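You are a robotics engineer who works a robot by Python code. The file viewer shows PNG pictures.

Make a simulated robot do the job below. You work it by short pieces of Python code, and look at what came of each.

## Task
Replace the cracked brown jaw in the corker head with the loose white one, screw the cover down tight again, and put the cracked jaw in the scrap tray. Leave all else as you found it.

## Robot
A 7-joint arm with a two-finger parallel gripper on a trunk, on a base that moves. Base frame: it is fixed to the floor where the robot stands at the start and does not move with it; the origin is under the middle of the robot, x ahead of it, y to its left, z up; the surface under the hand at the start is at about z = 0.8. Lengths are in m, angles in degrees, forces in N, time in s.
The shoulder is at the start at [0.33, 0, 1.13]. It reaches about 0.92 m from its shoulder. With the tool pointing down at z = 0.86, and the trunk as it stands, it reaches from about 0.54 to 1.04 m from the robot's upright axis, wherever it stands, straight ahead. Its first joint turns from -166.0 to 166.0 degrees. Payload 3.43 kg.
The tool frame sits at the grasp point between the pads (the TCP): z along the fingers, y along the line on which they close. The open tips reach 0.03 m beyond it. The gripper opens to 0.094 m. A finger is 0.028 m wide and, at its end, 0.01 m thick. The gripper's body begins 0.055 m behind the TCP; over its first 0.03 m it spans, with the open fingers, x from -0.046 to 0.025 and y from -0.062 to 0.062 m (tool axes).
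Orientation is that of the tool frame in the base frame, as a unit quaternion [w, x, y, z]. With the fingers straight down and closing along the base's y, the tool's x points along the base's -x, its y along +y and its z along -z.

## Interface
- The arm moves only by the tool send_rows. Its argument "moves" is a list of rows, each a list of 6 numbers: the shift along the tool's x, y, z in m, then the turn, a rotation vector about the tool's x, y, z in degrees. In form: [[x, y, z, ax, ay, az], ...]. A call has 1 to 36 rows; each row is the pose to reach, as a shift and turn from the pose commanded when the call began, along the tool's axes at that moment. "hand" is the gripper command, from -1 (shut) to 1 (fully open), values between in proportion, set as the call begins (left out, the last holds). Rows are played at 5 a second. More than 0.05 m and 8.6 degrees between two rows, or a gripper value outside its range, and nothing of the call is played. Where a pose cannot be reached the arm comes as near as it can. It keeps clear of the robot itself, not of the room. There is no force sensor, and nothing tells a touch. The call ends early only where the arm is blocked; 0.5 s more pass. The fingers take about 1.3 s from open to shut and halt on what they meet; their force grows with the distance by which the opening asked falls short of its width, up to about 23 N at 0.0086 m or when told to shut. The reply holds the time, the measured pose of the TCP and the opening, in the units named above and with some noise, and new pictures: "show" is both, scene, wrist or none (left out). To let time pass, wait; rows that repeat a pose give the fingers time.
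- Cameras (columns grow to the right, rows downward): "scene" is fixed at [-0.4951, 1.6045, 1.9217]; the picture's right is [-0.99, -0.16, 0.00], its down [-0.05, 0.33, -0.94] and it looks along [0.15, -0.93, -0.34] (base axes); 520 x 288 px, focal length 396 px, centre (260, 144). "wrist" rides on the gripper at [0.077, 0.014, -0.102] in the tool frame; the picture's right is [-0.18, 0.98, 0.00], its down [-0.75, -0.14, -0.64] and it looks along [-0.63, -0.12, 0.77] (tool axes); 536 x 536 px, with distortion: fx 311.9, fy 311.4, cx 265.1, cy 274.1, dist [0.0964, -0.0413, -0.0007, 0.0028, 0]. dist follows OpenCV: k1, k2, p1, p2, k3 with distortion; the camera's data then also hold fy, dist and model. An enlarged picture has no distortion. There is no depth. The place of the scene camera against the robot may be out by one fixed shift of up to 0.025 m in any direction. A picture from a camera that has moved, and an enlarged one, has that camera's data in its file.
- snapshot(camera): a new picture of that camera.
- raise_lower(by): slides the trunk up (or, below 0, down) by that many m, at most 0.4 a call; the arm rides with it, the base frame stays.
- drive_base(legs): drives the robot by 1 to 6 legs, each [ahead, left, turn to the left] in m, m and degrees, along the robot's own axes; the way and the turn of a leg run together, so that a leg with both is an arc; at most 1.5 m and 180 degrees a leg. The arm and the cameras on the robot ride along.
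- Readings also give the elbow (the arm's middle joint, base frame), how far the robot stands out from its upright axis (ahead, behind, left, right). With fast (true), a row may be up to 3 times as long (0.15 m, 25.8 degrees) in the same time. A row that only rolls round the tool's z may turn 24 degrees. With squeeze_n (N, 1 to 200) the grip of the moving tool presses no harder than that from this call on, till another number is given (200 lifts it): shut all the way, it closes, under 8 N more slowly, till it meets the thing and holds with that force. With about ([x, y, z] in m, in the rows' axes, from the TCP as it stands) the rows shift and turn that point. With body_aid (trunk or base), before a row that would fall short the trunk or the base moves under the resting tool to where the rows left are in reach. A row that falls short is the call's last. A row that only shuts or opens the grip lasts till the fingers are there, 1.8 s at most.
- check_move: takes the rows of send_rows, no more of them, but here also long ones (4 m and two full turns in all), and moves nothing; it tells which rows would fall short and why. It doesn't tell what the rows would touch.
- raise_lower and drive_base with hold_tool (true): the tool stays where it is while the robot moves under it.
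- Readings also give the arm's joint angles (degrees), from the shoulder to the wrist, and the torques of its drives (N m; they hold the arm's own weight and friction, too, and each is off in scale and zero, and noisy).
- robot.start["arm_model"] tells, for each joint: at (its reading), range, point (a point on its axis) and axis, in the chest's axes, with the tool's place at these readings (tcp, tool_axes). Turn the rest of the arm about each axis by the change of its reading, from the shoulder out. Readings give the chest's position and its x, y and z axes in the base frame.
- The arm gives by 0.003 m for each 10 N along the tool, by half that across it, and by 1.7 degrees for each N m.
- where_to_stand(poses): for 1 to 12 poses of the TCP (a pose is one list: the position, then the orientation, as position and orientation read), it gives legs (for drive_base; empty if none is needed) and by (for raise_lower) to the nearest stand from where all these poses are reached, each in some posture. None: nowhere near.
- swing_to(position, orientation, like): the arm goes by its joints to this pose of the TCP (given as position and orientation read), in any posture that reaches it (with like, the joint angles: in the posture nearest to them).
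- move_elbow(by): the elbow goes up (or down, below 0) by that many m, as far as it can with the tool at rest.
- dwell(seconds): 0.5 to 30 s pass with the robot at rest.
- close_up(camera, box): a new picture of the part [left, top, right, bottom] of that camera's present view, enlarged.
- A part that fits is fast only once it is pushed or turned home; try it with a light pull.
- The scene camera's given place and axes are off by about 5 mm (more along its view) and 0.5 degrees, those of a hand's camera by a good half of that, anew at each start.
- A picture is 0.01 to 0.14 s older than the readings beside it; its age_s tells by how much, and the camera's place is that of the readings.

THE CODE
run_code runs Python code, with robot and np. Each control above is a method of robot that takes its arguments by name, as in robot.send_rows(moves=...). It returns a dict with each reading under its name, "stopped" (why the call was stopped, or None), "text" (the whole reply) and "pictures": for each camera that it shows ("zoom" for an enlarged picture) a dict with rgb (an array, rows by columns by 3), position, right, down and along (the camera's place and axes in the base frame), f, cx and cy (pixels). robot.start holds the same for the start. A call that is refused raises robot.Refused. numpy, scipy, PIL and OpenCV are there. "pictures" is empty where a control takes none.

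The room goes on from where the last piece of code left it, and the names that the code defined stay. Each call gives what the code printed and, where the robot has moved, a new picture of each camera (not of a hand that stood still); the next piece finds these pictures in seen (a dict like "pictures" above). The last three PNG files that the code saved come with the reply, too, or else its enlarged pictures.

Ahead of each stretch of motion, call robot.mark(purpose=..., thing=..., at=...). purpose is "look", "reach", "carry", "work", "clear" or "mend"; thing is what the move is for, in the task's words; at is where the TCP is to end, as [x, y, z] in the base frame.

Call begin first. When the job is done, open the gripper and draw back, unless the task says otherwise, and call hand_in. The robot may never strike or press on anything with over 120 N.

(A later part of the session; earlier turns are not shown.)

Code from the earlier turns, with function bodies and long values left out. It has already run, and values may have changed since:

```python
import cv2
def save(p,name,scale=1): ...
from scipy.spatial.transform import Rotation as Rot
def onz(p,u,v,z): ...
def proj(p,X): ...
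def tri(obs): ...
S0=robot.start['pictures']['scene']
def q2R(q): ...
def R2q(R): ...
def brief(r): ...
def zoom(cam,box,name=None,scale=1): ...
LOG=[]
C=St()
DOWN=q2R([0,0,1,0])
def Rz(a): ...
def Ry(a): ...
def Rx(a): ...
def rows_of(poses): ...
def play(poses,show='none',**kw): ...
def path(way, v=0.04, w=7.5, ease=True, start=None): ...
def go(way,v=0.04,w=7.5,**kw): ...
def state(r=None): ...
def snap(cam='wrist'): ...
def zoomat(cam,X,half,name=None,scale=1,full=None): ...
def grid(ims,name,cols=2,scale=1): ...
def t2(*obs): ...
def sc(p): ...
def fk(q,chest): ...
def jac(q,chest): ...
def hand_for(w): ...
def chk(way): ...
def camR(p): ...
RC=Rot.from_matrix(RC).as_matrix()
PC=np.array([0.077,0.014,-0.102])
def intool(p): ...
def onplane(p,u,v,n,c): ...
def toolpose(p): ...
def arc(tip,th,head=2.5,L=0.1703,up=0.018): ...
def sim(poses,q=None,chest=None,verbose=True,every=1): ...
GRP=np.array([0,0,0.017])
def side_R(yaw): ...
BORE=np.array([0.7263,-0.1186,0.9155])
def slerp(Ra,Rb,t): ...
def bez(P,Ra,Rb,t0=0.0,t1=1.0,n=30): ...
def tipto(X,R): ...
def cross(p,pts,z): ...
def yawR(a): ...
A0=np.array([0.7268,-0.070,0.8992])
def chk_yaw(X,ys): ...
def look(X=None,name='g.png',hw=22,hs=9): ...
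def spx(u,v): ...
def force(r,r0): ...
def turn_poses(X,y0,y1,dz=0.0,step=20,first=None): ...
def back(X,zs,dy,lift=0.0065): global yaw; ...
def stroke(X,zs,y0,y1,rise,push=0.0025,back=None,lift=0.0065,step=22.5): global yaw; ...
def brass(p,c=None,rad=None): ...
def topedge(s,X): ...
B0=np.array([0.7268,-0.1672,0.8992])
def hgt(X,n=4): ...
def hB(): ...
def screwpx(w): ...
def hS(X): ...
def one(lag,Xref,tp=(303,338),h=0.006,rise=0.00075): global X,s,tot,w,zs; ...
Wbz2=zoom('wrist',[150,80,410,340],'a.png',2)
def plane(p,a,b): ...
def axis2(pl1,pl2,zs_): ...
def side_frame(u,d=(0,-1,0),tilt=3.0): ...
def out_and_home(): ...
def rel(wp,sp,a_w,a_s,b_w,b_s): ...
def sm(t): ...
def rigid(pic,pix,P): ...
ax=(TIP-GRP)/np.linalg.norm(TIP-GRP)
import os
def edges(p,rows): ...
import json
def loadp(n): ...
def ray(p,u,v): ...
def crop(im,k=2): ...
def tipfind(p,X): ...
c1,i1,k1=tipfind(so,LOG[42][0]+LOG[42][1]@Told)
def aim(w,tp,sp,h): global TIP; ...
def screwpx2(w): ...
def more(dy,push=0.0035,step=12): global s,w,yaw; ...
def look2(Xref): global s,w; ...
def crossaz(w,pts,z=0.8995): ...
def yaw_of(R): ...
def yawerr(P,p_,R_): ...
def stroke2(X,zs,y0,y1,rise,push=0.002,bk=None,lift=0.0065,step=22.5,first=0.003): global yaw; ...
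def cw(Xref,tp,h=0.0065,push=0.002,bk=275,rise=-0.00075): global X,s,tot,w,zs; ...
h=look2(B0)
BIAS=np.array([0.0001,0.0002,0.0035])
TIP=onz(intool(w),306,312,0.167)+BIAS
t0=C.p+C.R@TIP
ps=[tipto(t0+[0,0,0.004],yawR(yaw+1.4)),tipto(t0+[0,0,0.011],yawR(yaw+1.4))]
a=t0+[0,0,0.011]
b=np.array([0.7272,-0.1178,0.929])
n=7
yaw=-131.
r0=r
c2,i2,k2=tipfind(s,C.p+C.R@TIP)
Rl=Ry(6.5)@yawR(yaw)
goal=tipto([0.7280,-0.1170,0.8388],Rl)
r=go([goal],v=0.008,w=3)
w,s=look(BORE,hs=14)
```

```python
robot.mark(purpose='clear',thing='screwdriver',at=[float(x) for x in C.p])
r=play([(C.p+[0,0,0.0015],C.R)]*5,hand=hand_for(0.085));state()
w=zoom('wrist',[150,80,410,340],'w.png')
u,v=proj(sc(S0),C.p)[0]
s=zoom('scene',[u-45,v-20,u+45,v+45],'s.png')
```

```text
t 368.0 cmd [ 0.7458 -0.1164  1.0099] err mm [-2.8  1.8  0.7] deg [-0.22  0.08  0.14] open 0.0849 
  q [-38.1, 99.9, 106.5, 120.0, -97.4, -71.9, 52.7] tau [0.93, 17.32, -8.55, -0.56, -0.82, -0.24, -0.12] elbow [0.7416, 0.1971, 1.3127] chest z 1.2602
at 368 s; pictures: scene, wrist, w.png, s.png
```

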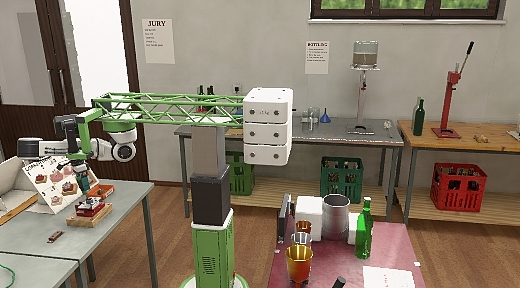

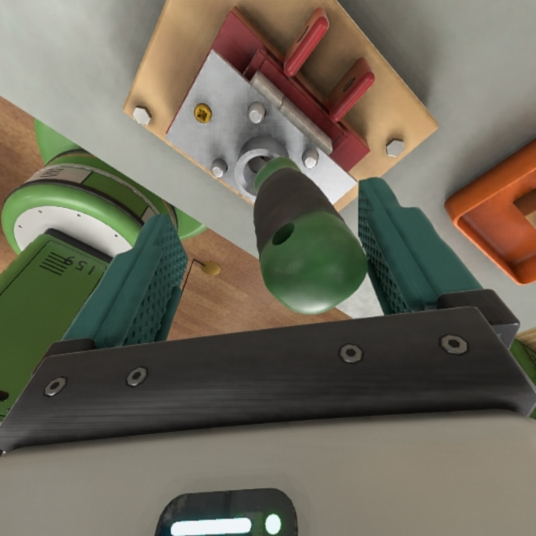

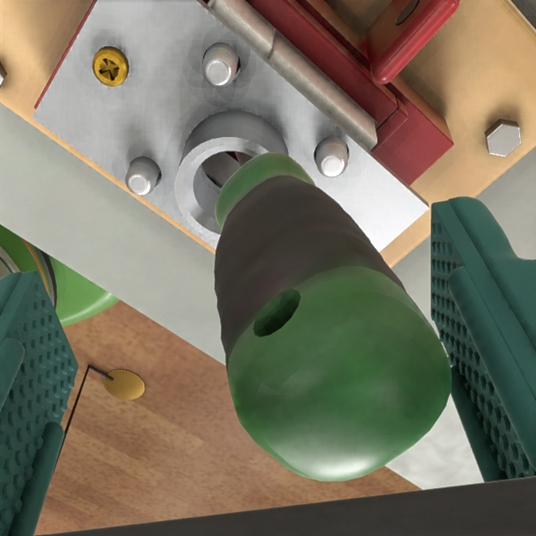

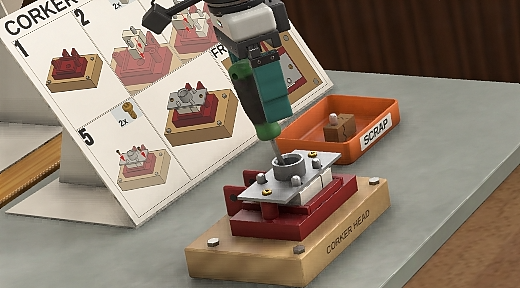

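```python
I=intool(w)
o,a_=ray(I,228,372);_,b_=ray(I,451,372);m=a_+b_;m/=np.linalg.norm(m);half=np.arccos(a_@b_)/2
Bt=o+m*0.0178/np.sin(half);print('butt by radius',Bt)
pm=np.array(C.last['position']);Rm=q2R(C.last['orientation'])
for z in (-0.022,-0.019,-0.016): print(z,onz(I,339,372,z),C.p+C.R@onz(I,339,372,z),onplane if False else '')
s2=zoom('scene',[u-16,v-10,u+20,v+32],'s.png',2)
old=[loadp(n) for n in ['Wbz2'] if False]
Io=intool(Wbz2);save(np.hstack([Wbz2['rgb'],w['rgb']]),'a.png')
print(LOG[46][0]+LOG[46][1]@GRP, -LOG[46][1]@Ry(-3)[:,0])
```

```text
butt by radius [ 0.0094  0.0178 -0.0171]
-0.022 [ 0.0133  0.0179 -0.022 ] [ 0.7704 -0.1181  1.0292] 
-0.019 [ 0.0109  0.0181 -0.019 ] [ 0.7686 -0.12    1.0264] 
-0.016 [ 0.0085  0.0182 -0.016 ] [ 0.7668 -0.1219  1.0236] 
[ 0.7602 -0.1098  1.0017] [0.2217 0.0648 0.973 ]
at 368 s; pictures: s.png, a.png
```

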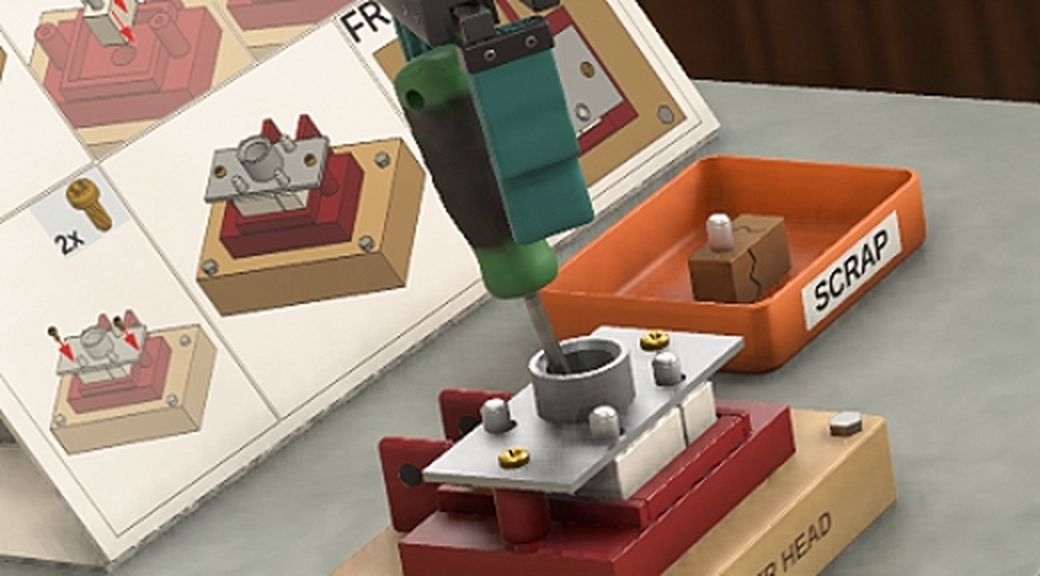

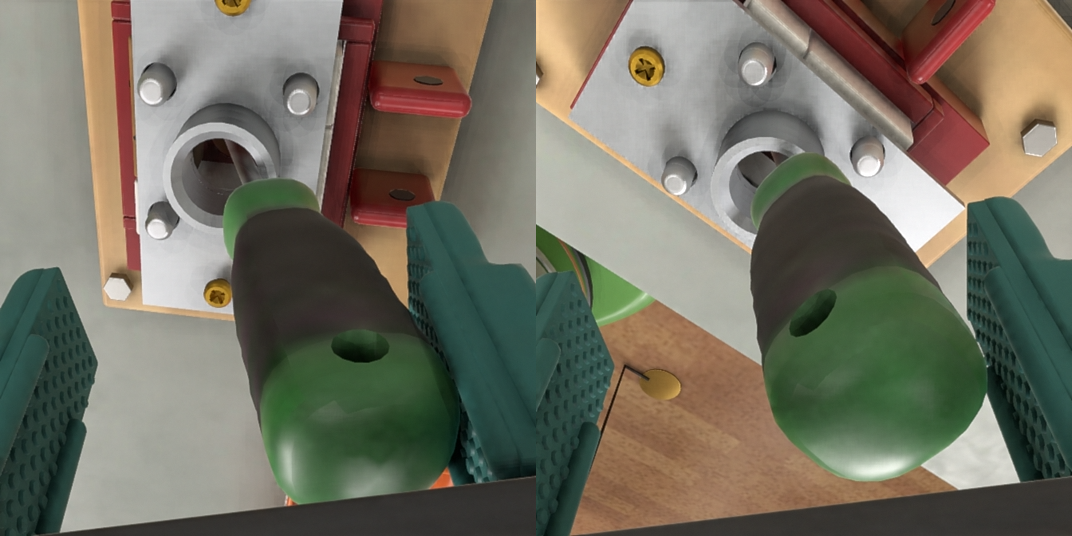

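```python
def plane(p,a,b):
    o,d1=ray(p,*a);_,d2=ray(p,*b);n=np.cross(d1,d2);return o,n/np.linalg.norm(n)
wc=dict(w);pp=(C.p+pm)/2;wc['position']=pp+C.R@PC;wc['right'],wc['down'],wc['along']=(C.R@RC).T
o1,n1=plane(wc,(265,199),(339,372));o2,n2=plane(sc(s2),(566/2,368/2),(433/2,85/2))
u=np.cross(n1,n2);print('sin',np.linalg.norm(u));u/=np.linalg.norm(u);u*=np.sign(u[2])
def axz(z): return np.linalg.solve(np.array([n1,n2,[0,0,1.]]),[n1@o1,n2@o2,z])
print(u,np.degrees(np.arccos(u[2])),axz(0.84),axz(0.9155),axz(1.027),onz(wc,339,372,1.027))
print(onz(Wbz2,359,420,1.027))
```

```text
sin 0.9252670753543405
[0.2727 0.0258 0.9617] 15.900018235446039 [ 0.7151 -0.1225  0.84  ] [ 0.7365 -0.1205  0.9155] [ 0.7681 -0.1175  1.027 ] [ 0.7673 -0.119   1.027 ]
[ 0.7671 -0.1107  1.027 ]
at 368 s; pictures: none, as the robot has not moved
```

```python
Bc=np.array([0.7678,-0.1182,1.027]);G1=Bc-0.0265*u
Rsf=side_frame(u);G0=C.p+C.R@GRP
def boxd(P,lo,hi): return np.linalg.norm(np.maximum(np.maximum(np.array(lo)-P,P-np.array(hi)),0),axis=1).min()
def clear(p,R,op=0.085):
    A=np.array([Bc+u*t for t in np.linspace(-0.09,-0.002,30)]);P=(A-p)@R
    return [round(1000*(boxd(P,lo,hi)-0.018),1) for lo,hi in [([-0.014,op/2,-0.06],[0.014,op/2+0.02,0.03]),([-0.014,-op/2-0.02,-0.06],[0.014,-op/2,0.03]),([-0.046,-0.062,-0.12],[0.025,0.062,-0.055])]]
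way=[]
for k in range(1,15):
    s_=k/14;R=slerp(C.R,Rsf,s_);G=G0+(G1-G0)*(1-(1-s_)**3)
    way.append((G-R@GRP,R))
print(clear(C.p,C.R))
for p_,R_ in way: print(np.round(p_,4),clear(p_,R_))
ps=path(way);print(len(ps),robot.check_move(moves=rows_of(ps))['text'][:500])
```

```text
[np.float64(8.5), np.float64(35.1), np.float64(19.5)]
[ 0.7499 -0.1151  1.0114] [np.float64(9.8), np.float64(32.3), np.float64(21.1)]
[ 0.7534 -0.1138  1.0124] [np.float64(11.1), np.float64(29.7), np.float64(23.1)]
[ 0.7563 -0.1124  1.0131] [np.float64(12.5), np.float64(27.4), np.float64(25.3)]
[ 0.7587 -0.111   1.0133] [np.float64(13.8), np.float64(25.4), np.float64(27.6)]
[ 0.7606 -0.1096  1.0132] [np.float64(15.0), np.float64(23.7), np.float64(29.9)]
[ 0.762  -0.1082  1.0127] [np.float64(16.2), np.float64(22.3), np.float64(32.3)]
[ 0.7629 -0.1069  1.012 ] [np.float64(17.4), np.float64(21.4), np.float64(34.8)]
[ 0.7635 -0.1057  1.011 ] [np.float64(18.6), np.float64(21.0), np.float64(37.2)]
[ 0.7637 -0.1047  1.0098] [np.float64(19.9), np.float64(21.1), np.float64(39.7)]
[ 0.7635 -0.1037  1.0084] [np.float64(21.1), np.float64(21.7), np.float64(42.2)]
[ 0.7631 -0.103   1.0069] [np.float64(22.1), np.float64(22.4), np.float64(44.8)]
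[ 0.7625 -0.1024  1.0053] [np.float64(23.0), np.float64(23.1), np.float64(47.4)]
[ 0.7617 -0.102   1.0036] [np.float64(23.8), np.float64(23.8), np.float64(50.0)]
[ 0.7607 -0.1019  1.0019] [np.float64(24.5), np.float64(24.5), np.float64(52.7)]
15 every row is in reach
at 368 s; pictures: scene, wrist
```

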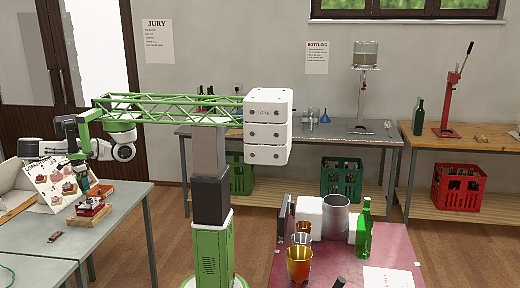

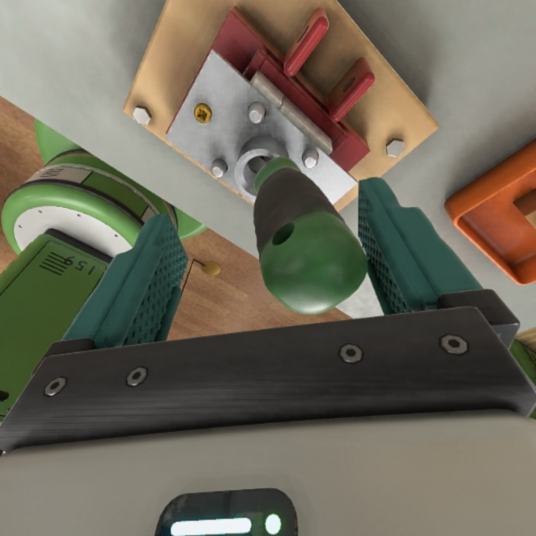

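```python
robot.mark(purpose='reach',thing='screwdriver',at=[float(x) for x in ps[-1][0]])
r=play(ps,hand=hand_for(0.08));state()
Wq=snap('wrist');I=intool(Wq)
im=Wq['rgb'].copy()
T_=np.array([0.168,-0.0038,0.0265]);ax0=(T_-GRP)/np.linalg.norm(T_-GRP);print(ax0,ax)
for t in np.linspace(-0.035,0.08,12):
    q=proj(I,GRP+ax*t)[0];cv2.circle(im,(int(q[0]),int(q[1])),2,(255,0,0),-1)
save(im,'a.png',2) if False else save(cv2.resize(im,None,fx=1.6,fy=1.6),'a.png')
u_,v_=proj(sc(S0),C.p)[0]
s=zoom('scene',[u_-45,v_-20,u_+45,v_+45],'s.png')
```

```text
t 371.9 cmd [ 0.7607 -0.1019  1.0019] err mm [-1.8  2.   1.1] deg [-0.04  0.08  0.28] open 0.0796 
  q [-93.9, 36.6, 109.9, 108.1, -121.4, -67.7, 70.1] tau [1.34, 8.08, -4.76, 6.63, -1.01, -0.1, 0.03] elbow [0.4482, 0.2102, 0.9588] chest z 1.2604
[ 0.9982 -0.0226  0.0564] [0.9983 0.0049 0.0577]
at 372 s; pictures: scene, wrist, a.png, s.png
```

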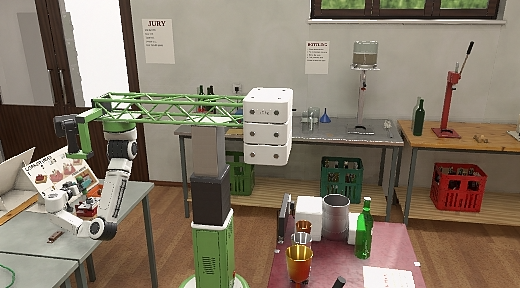

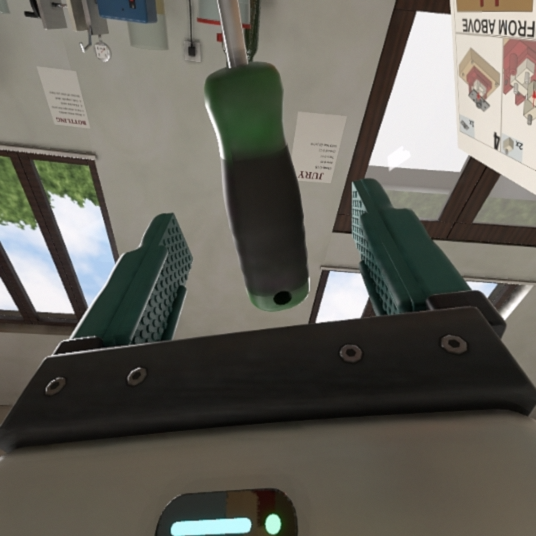

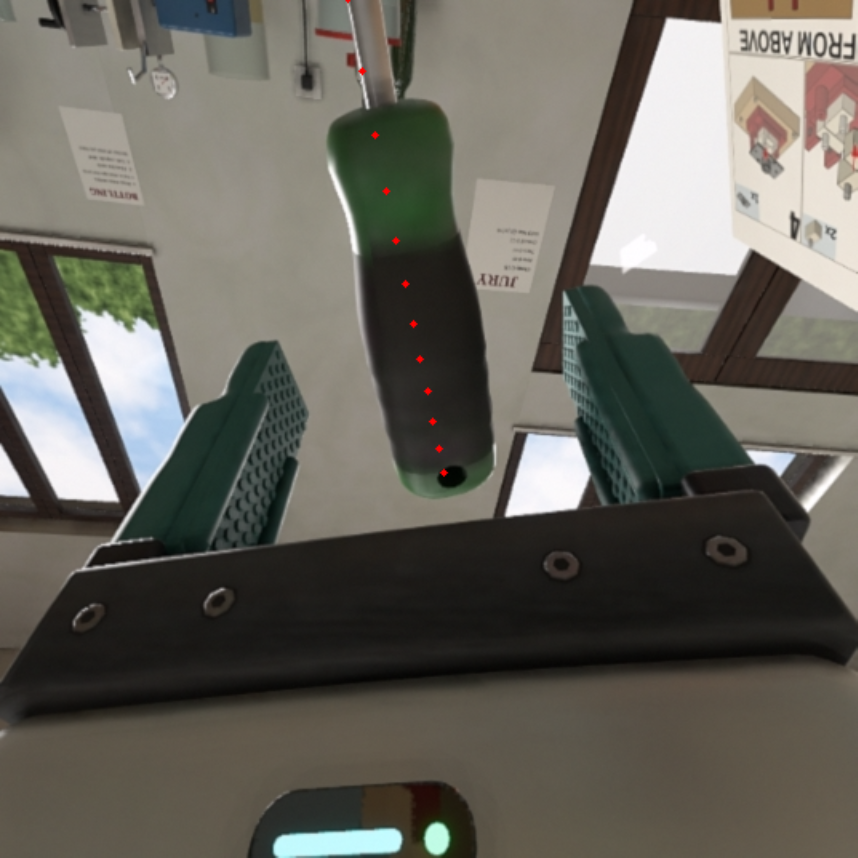

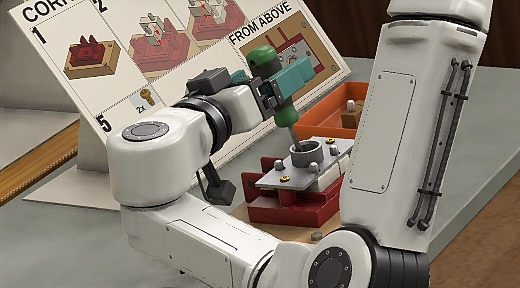

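```python
p1=C.p+C.R@np.array([0.0028,0.0012,0])
robot.mark(purpose='reach',thing='screwdriver',at=[float(x) for x in p1])
r=play([(p1,C.R)]*6,hand=-1);state()
Wq2=snap('wrist')
# earlier side grip picture for comparison
best=None
for f in sorted(os.listdir('pics')):
    if f.endswith('wrist.json'):
        d=json.load(open('pics/'+f))
        if np.linalg.norm(np.array(d['position'])-(LOG[46][0]+LOG[46][1]@PC))<0.0035 and int(f[:3])<300: print(f,d['position']);best=f[:-5]
Pb=loadp(best)
save(np.hstack([cv2.resize(P_['rgb'][0:340,160:360],None,fx=2.4,fy=2.4,interpolation=cv2.INTER_CUBIC) for P_ in (Pb,Wq2)]),'a.png')
```

```text
t 373.4 cmd [ 0.7611 -0.1018  0.9989] err mm [-1.6 -0.7 -0. ] deg [-0.18 -0.03  0.06] open 0.0331 
  q [-93.9, 36.3, 110.1, 107.6, -121.3, -67.9, 70.6] tau [-0.29, 7.16, -4.65, 5.96, -0.8, -0.43, 0.04] elbow [0.4518, 0.2128, 0.9556] chest z 1.2604
237_wrist.json [0.7557, 0.0069, 0.9237]
239_wrist.json [0.7557, 0.0069, 0.9237]
at 373 s; pictures: scene, wrist, a.png
```

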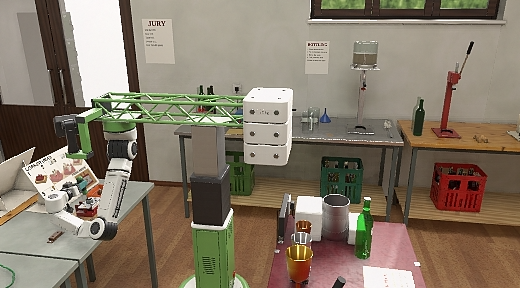

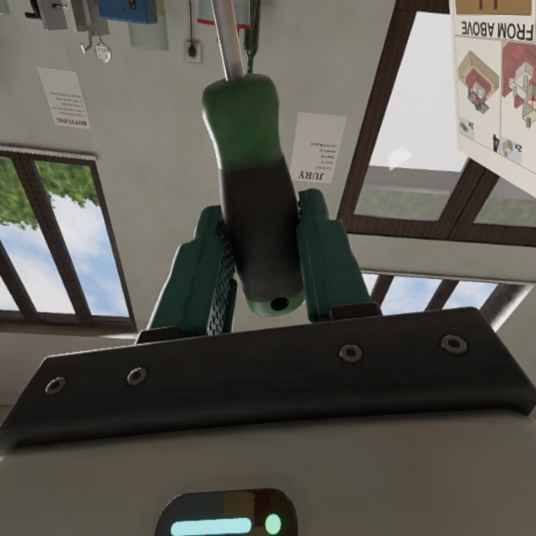

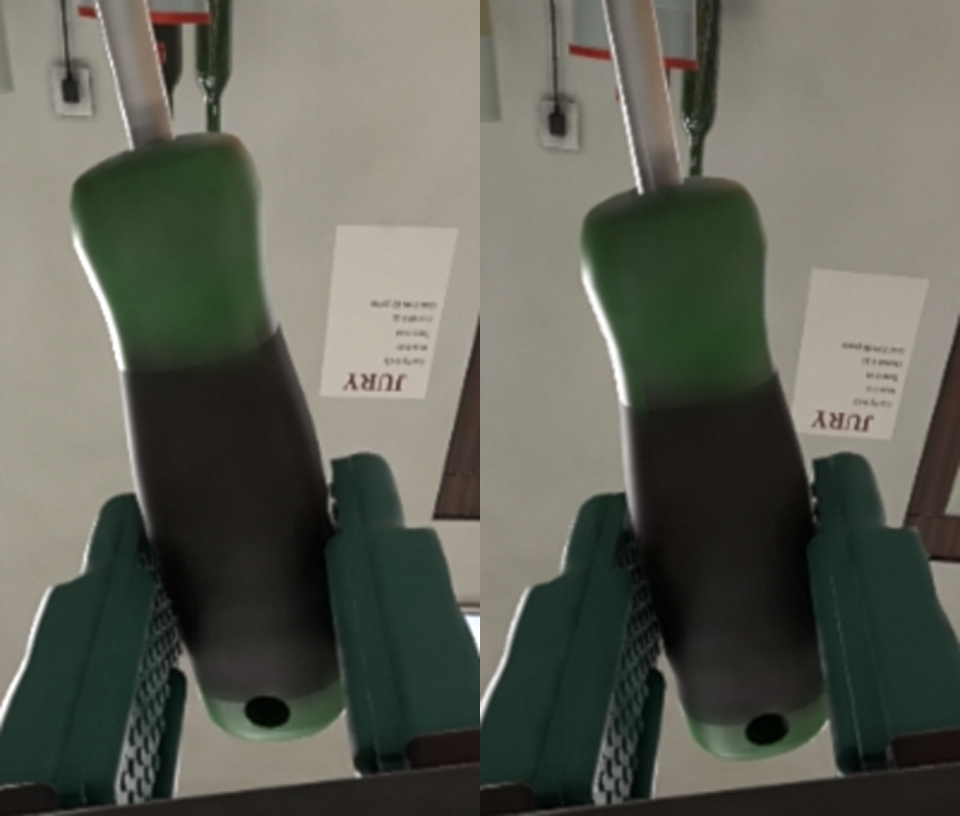

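```python
TIP=np.array([0.163,0.0002,0.0262]);ax=(TIP-GRP)/np.linalg.norm(TIP-GRP);Rs=side_R(-90)
print('tip now',C.p+C.R@TIP)
a=tipto([0.7235,-0.1200,0.855],slerp(C.R,Rs,0.5));b=tipto([0.727,-0.1180,0.885],Rs);c=tipto([0.727,-0.1180,0.93],Rs)
Rh=Rz(2.2)@DOWN
way=[a,b,c]+bez([c[0],[0.76,-0.03,1.2],[1.016,0.08,1.02],[1.024,0.0738,0.841]],Rs,Rh,0.05,0.9)
ps=path(way[:3],v=0.025,w=5,ease=False)+path(way[3:],start=way[2])
for p_,R_ in ps:
    t_=p_+R_@TIP;d_=-R_@ax
    print(np.round(p_,3),np.round(t_,4), np.round((t_+d_*(0.9155-t_[2])/d_[2])[:2],4) if t_[2]<0.9155 and t_[0]<0.74 else '')
print(len(ps),robot.check_move(moves=rows_of(ps))['text'][:500])
```

```text
tip now [ 0.7166 -0.1237  0.8414]
[ 0.752 -0.101  1.011] [ 0.7209 -0.1214  0.8496] [ 0.7335 -0.12  ]
[ 0.741 -0.101  1.025] [ 0.7244 -0.1195  0.8623] [ 0.7298 -0.1189]
[ 0.729 -0.101  1.045] [ 0.7266 -0.1182  0.8813] [ 0.7271 -0.1182]
[ 0.727 -0.101  1.069] [ 0.727  -0.118   0.9051] [ 0.727 -0.118]
[ 0.727 -0.101  1.094] [ 0.727 -0.118  0.93 ] 
[ 0.734 -0.089  1.109] [ 0.7332 -0.1052  0.9442] 
[ 0.752 -0.07   1.122] [ 0.7398 -0.0753  0.9576] 
[ 0.769 -0.055  1.126] [ 0.7451 -0.0501  0.9624] 
[ 0.787 -0.042  1.124] [ 0.7499 -0.0279  0.9639] 
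[ 0.805 -0.031  1.12 ] [ 0.7543 -0.0081  0.9642] 
[ 0.822 -0.02   1.113] [0.7585 0.0094 0.9634] 
[ 0.84  -0.009  1.104] [0.7628 0.0247 0.9622] 
[0.858 0.001 1.094] [0.7674 0.038  0.9606] 
[0.875 0.01  1.082] [0.7725 0.049  0.9583] 
[0.893 0.019 1.068] [0.7783 0.058  0.9554] 
[0.911 0.028 1.052] [0.785  0.065  0.9517] 
[0.928 0.037 1.035] [0.7928 0.0699 0.9467] 
[0.946 0.045 1.016] [0.8018 0.0729 0.9398] 
[0.963 0.053 0.994] [0.8122 0.074  0.9306] 
[0.981 0.06  0.968] [0.8241 0.0733 0.9174] 
[0.998 0.067 0.936] [0.8375 0.0707 0.8983] 
[1.013 0.072 0.899] [0.8502 0.0668 0.8721] 
[1.022 0.074 0.861] [0.8592 0.0679 0.8346] 
[1.024 0.074 0.841] [0.8611 0.0677 0.8148] 
24 every row is in reach
at 373 s; pictures: scene, wrist
```

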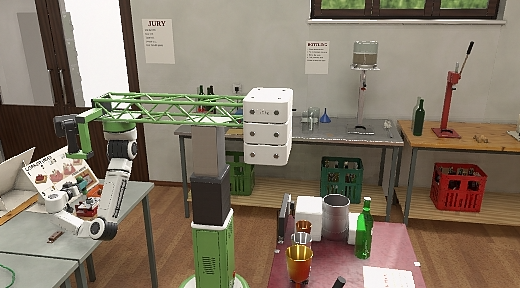

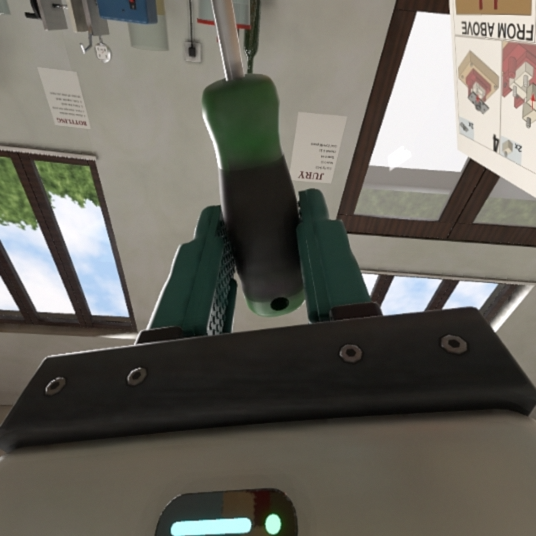

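```python
robot.mark(purpose='carry',thing='screwdriver',at=[1.024,0.0738,0.8322])
r=play(ps);state();r0=r
u_,v_=proj(sc(S0),[0.95,0.07,0.82])[0]
s=zoom('scene',[u_-40,v_-26,u_+40,v_+18],'s.png',2)
```

```text
t 379.2 cmd [1.024  0.0738 0.841 ] err mm [-3.8  2.2  2.2] deg [-0.22 -0.23  0.09] open 0.0331 
  q [-38.5, 75.2, 103.0, 53.1, -85.8, -70.7, -19.3] tau [1.32, 25.71, -8.19, 0.01, -0.89, -0.45, -0.03] elbow [0.7353, 0.1917, 1.1594] chest z 1.2602
Traceback (most recent call last):
  File "code157", line 4, in <module>
    s=zoom('scene',[u_-40,v_-26,u_+40,v_+18],'s.png',2)
  File "code6", line 2, in zoom
    p=robot.close_up(camera=cam,box=[int(round(b)) for b in box])['pictures']['zoom']
      ~~~~~~~~~~~~~~^^^^^^^^^^^^^^^^^^^^^^^^^^^^^^^^^^^^^^^^^^^^^
Refused: -9 is not a number from 0 to 520
at 379 s; pictures: scene, wrist
```

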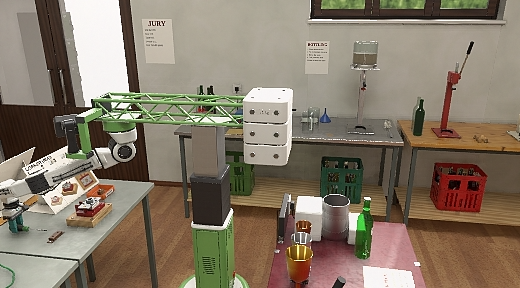

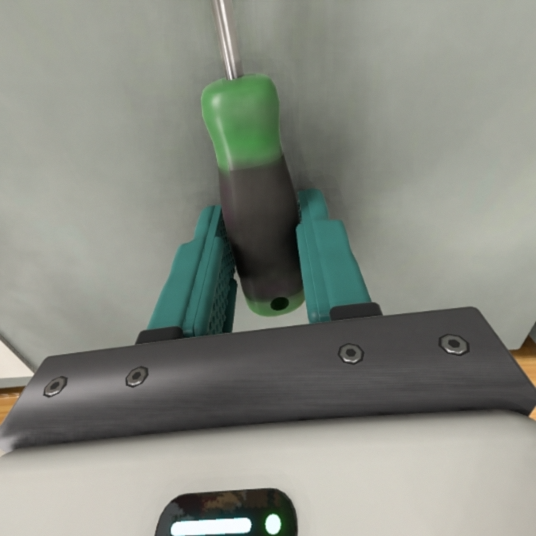

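```python
print([np.round((np.array(LOG[i][2]['position'])-LOG[i][0])*1000,1) for i in (47,48,49)])
r=play([(np.array([1.025,0.0735,0.836]),Rz(2.2)@Ry(-0.5)@DOWN),(np.array([1.025,0.0735,0.8318]),Rz(2.2)@Ry(-1)@DOWN)]);state();print(force(r,r0))
s=zoom('scene',[0,196,72,240],'s.png',2)
```

```text
[array([0. , 0.4, 0.9]), array([-0.2,  0.5,  1.9]), array([-1.4, -0.9, -0.2])]
t 380.5 cmd [1.025  0.0735 0.8318] err mm [-2.2  0.8  0.8] deg [-0.36 -0.04  0.09] open 0.0331 
  q [-38.2, 74.2, 103.0, 52.4, -84.9, -69.3, -19.2] tau [0.09, 22.74, -6.7, 0.52, -0.58, -0.47, 0.07] elbow [0.7332, 0.1905, 1.152] chest z 1.2603
[ 3.14 -0.08  4.3   0.04]
at 381 s; pictures: scene, wrist, s.png
```

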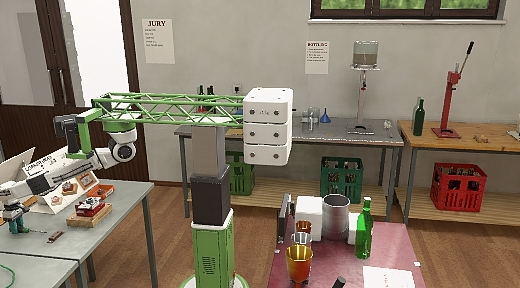

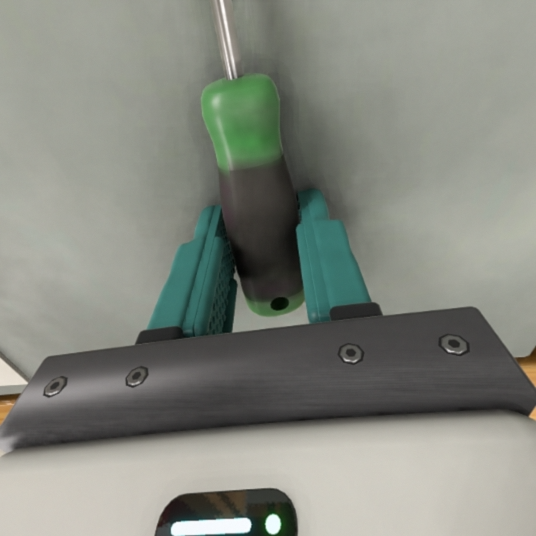

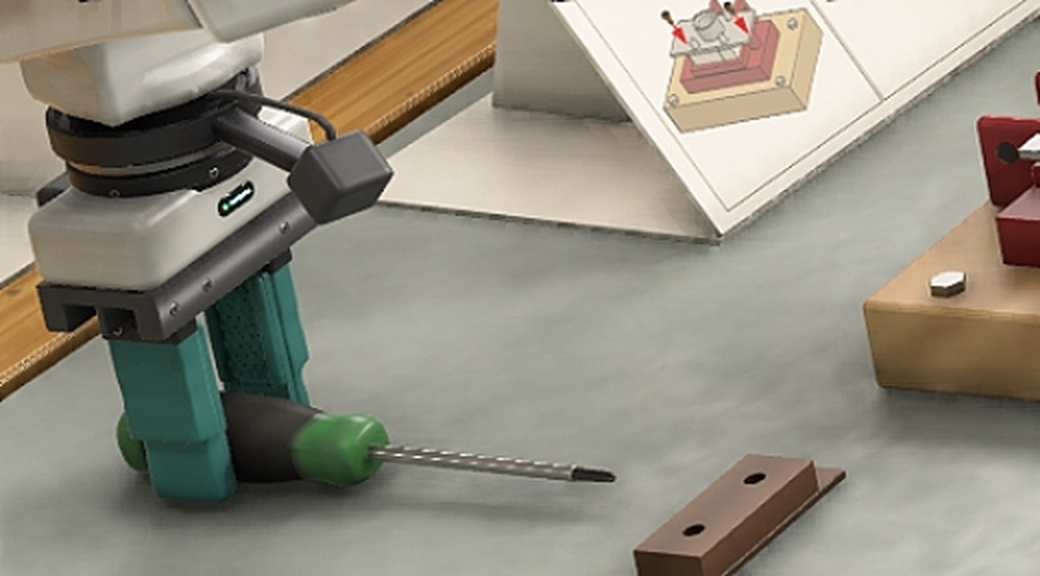

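```python
end=np.array([0.90,0.06,1.03])
robot.mark(purpose='clear',thing='screwdriver',at=[float(x) for x in end])
r=play([(C.p+[0,0,0.0005],C.R)]*4,hand=hand_for(0.055));state()
Wr=snap('wrist');save(Wr,'a.png')
way=bez([C.p,C.p+[0,0,0.12],[0.98,0.068,1.02],end],C.R,DOWN,0.1,0.9)
ps=path(way,v=0.035);print(len(ps),robot.check_move(moves=rows_of(ps))['text'][:200])
r=play(ps,hand=1);state()
s=zoom('scene',[0,170,130,245],'s.png',2)
```

```text
t 382.1 cmd [1.025  0.0735 0.8323] err mm [-2.   0.5 -0.9] deg [-0.36 -0.04  0.09] open 0.0549 
  q [-38.3, 74.2, 103.0, 52.5, -84.7, -69.2, -19.2] tau [0.44, 25.56, -7.59, -0.01, -0.8, -0.26, -0.02] elbow [0.7301, 0.1907, 1.1524] chest z 1.2602
9 every row is in reach
t 384.7 cmd [0.9  0.06 1.03] err mm [-1.7  0.7 -1.5] deg [-0.34  0.    0.23] open 0.0941 
  q [-57.4, 82.7, 87.0, 96.9, -83.2, -93.6, -39.2] tau [1.1, 19.85, -8.9, 0.03, -0.89, -0.3, -0.02] elbow [0.6616, 0.2905, 1.22] chest z 1.2627
at 385 s; pictures: scene, wrist, a.png, s.png
```

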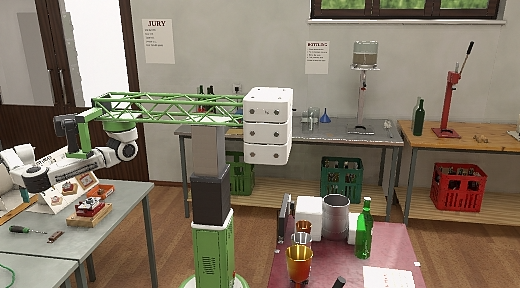

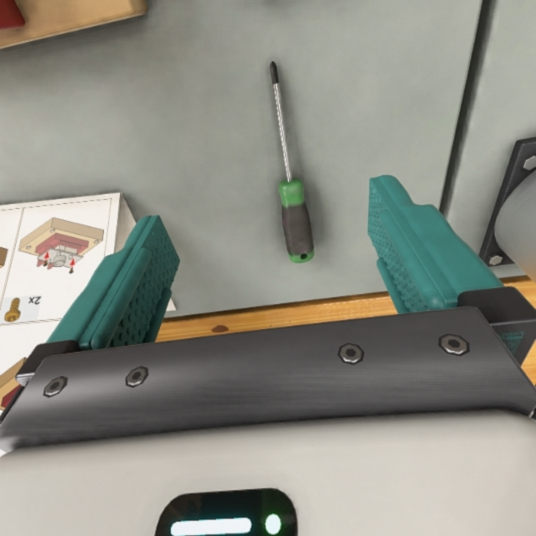

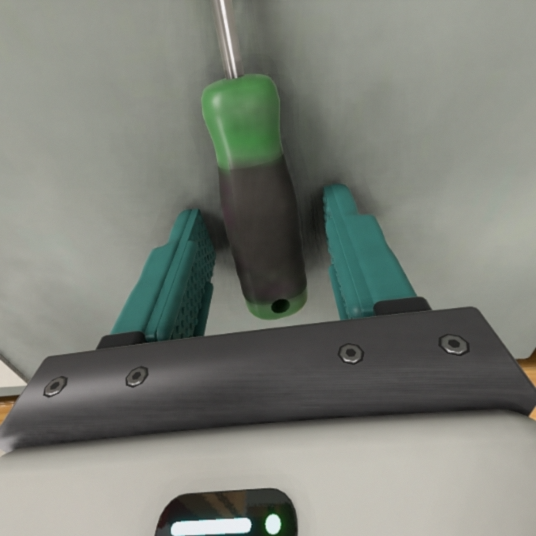

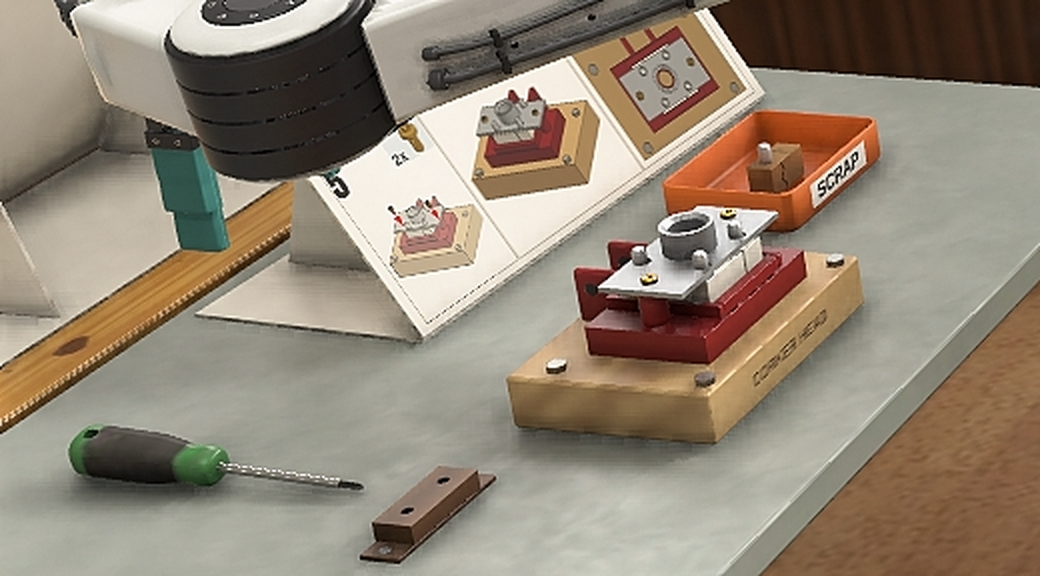

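```python
Wf=snap('wrist');print('tip',onz(Wf,273,62,0.812),'butt',onz(Wf,302,262,0.817))
Sn=snap('scene')
a=np.hstack([cv2.resize(P_['rgb'][150:288,0:170],None,fx=4,fy=4,interpolation=cv2.INTER_CUBIC) for P_ in (S0,Sn)]);save(a,'a.png')
# earliest close scene pictures of the head
c=[]
for f in sorted(os.listdir('pics'))[:300]:
    if f.endswith('zoom.json'):
        d=json.load(open('pics/'+f))
        if d['position'][0]<-0.4 and d['f']>3000:
            q=proj(sc(d),BORE)[0]
            if 60<q[0]<460 and 30<q[1]<230: c.append((f[:-5],d['f'],np.round(q)))
print(c)
```

```text
tip [0.8594 0.0738 0.812 ] butt [1.0702 0.0767 0.817 ]
[('010_zoom', 4069.4, array([234.,  63.])), ('093_zoom', 3255.5, array([215., 158.])), ('096_zoom', 3255.5, array([215., 158.])), ('099_zoom', 3255.5, array([215., 158.])), ('120_zoom', 3255.5, array([215., 158.])), ('127_zoom', 6330.2, array([332.,  66.])), ('131_zoom', 6330.2, array([332.,  66.])), ('135_zoom', 6330.2, array([332.,  66.])), ('139_zoom', 6330.2, array([332.,  66.])), ('143_zoom', 6330.2, array([332.,  66.])), ('147_zoom', 6330.2, array([332.,  66.])), ('151_zoom', 6330.2, array([332.,  66.])), ('155_zoom', 6330.2, array([332.,  66.])), ('159_zoom', 6330.2, array([332.,  66.]))]
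at 385 s; pictures: a.png
```

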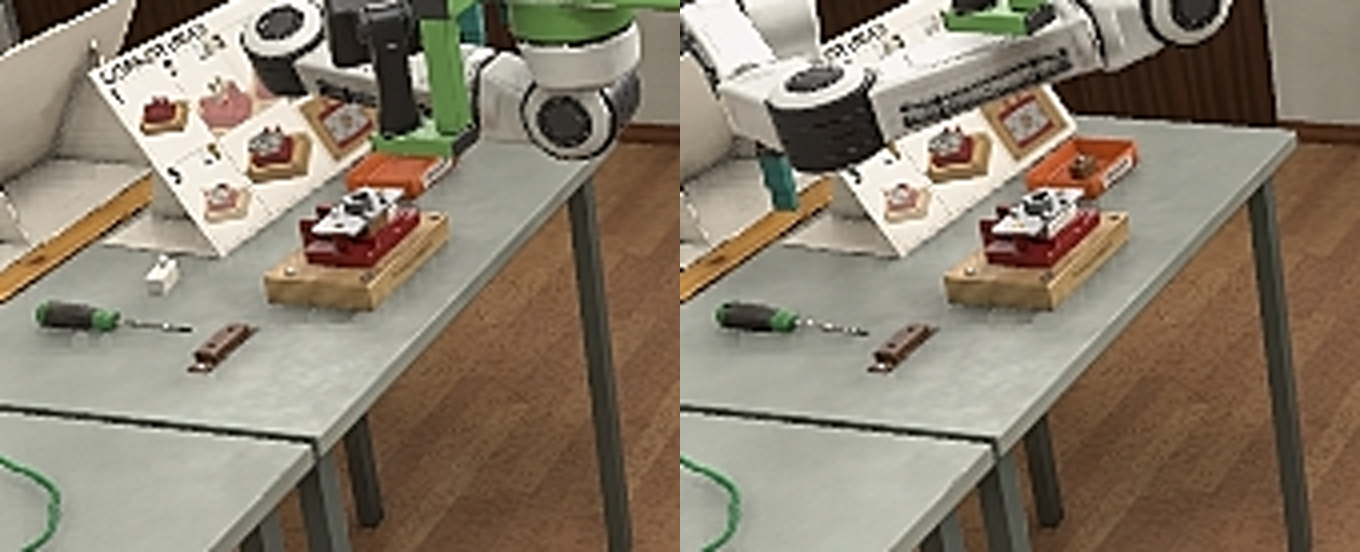

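```python
P0=loadp('120_zoom')
n_=zoom('scene',[68,180,116,222])
def warp(P,ref,k=1):
    K=lambda p:np.array([[p['f'],0,p['cx']],[0,p['f'],p['cy']],[0,0,1.]])
    Rm=lambda p:np.array([p['right'],p['down'],p['along']])
    H_=K(ref)@Rm(ref)@Rm(P).T@np.linalg.inv(K(P))
    return cv2.warpPerspective(P['rgb'],H_,(520,288),flags=cv2.INTER_CUBIC)
ref=loadp('127_zoom')
def wide(P):
    q=dict(ref);q['cx']=ref['cx']-40;q['cy']=ref['cy']+20;return cv2.resize(warp(P,q),None,fx=1.45,fy=1.45,interpolation=cv2.INTER_CUBIC)
u_,v_=proj(sc(S0),A0)[0];n2=zoom('scene',[u_-16.2,v_-10.8,u_+16.2,v_+7.2])
save(np.vstack([np.hstack([wide(P0),wide(n_)]),np.hstack([wide(ref),wide(n2)])]),'a.png')
```

```text
at 385 s; pictures: a.png
```

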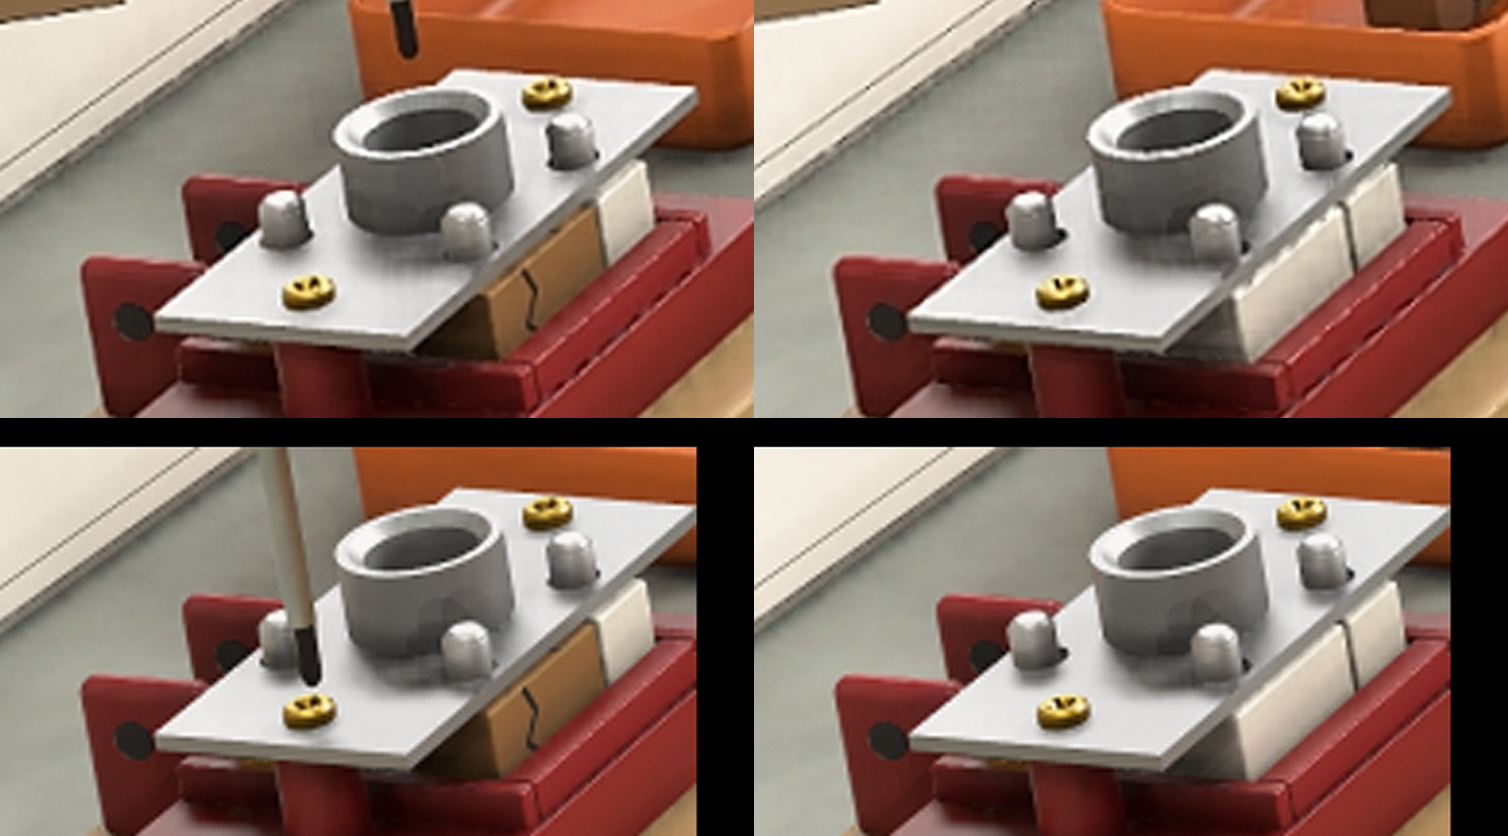

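Request:
hand_in()

```text
Handed in.
```

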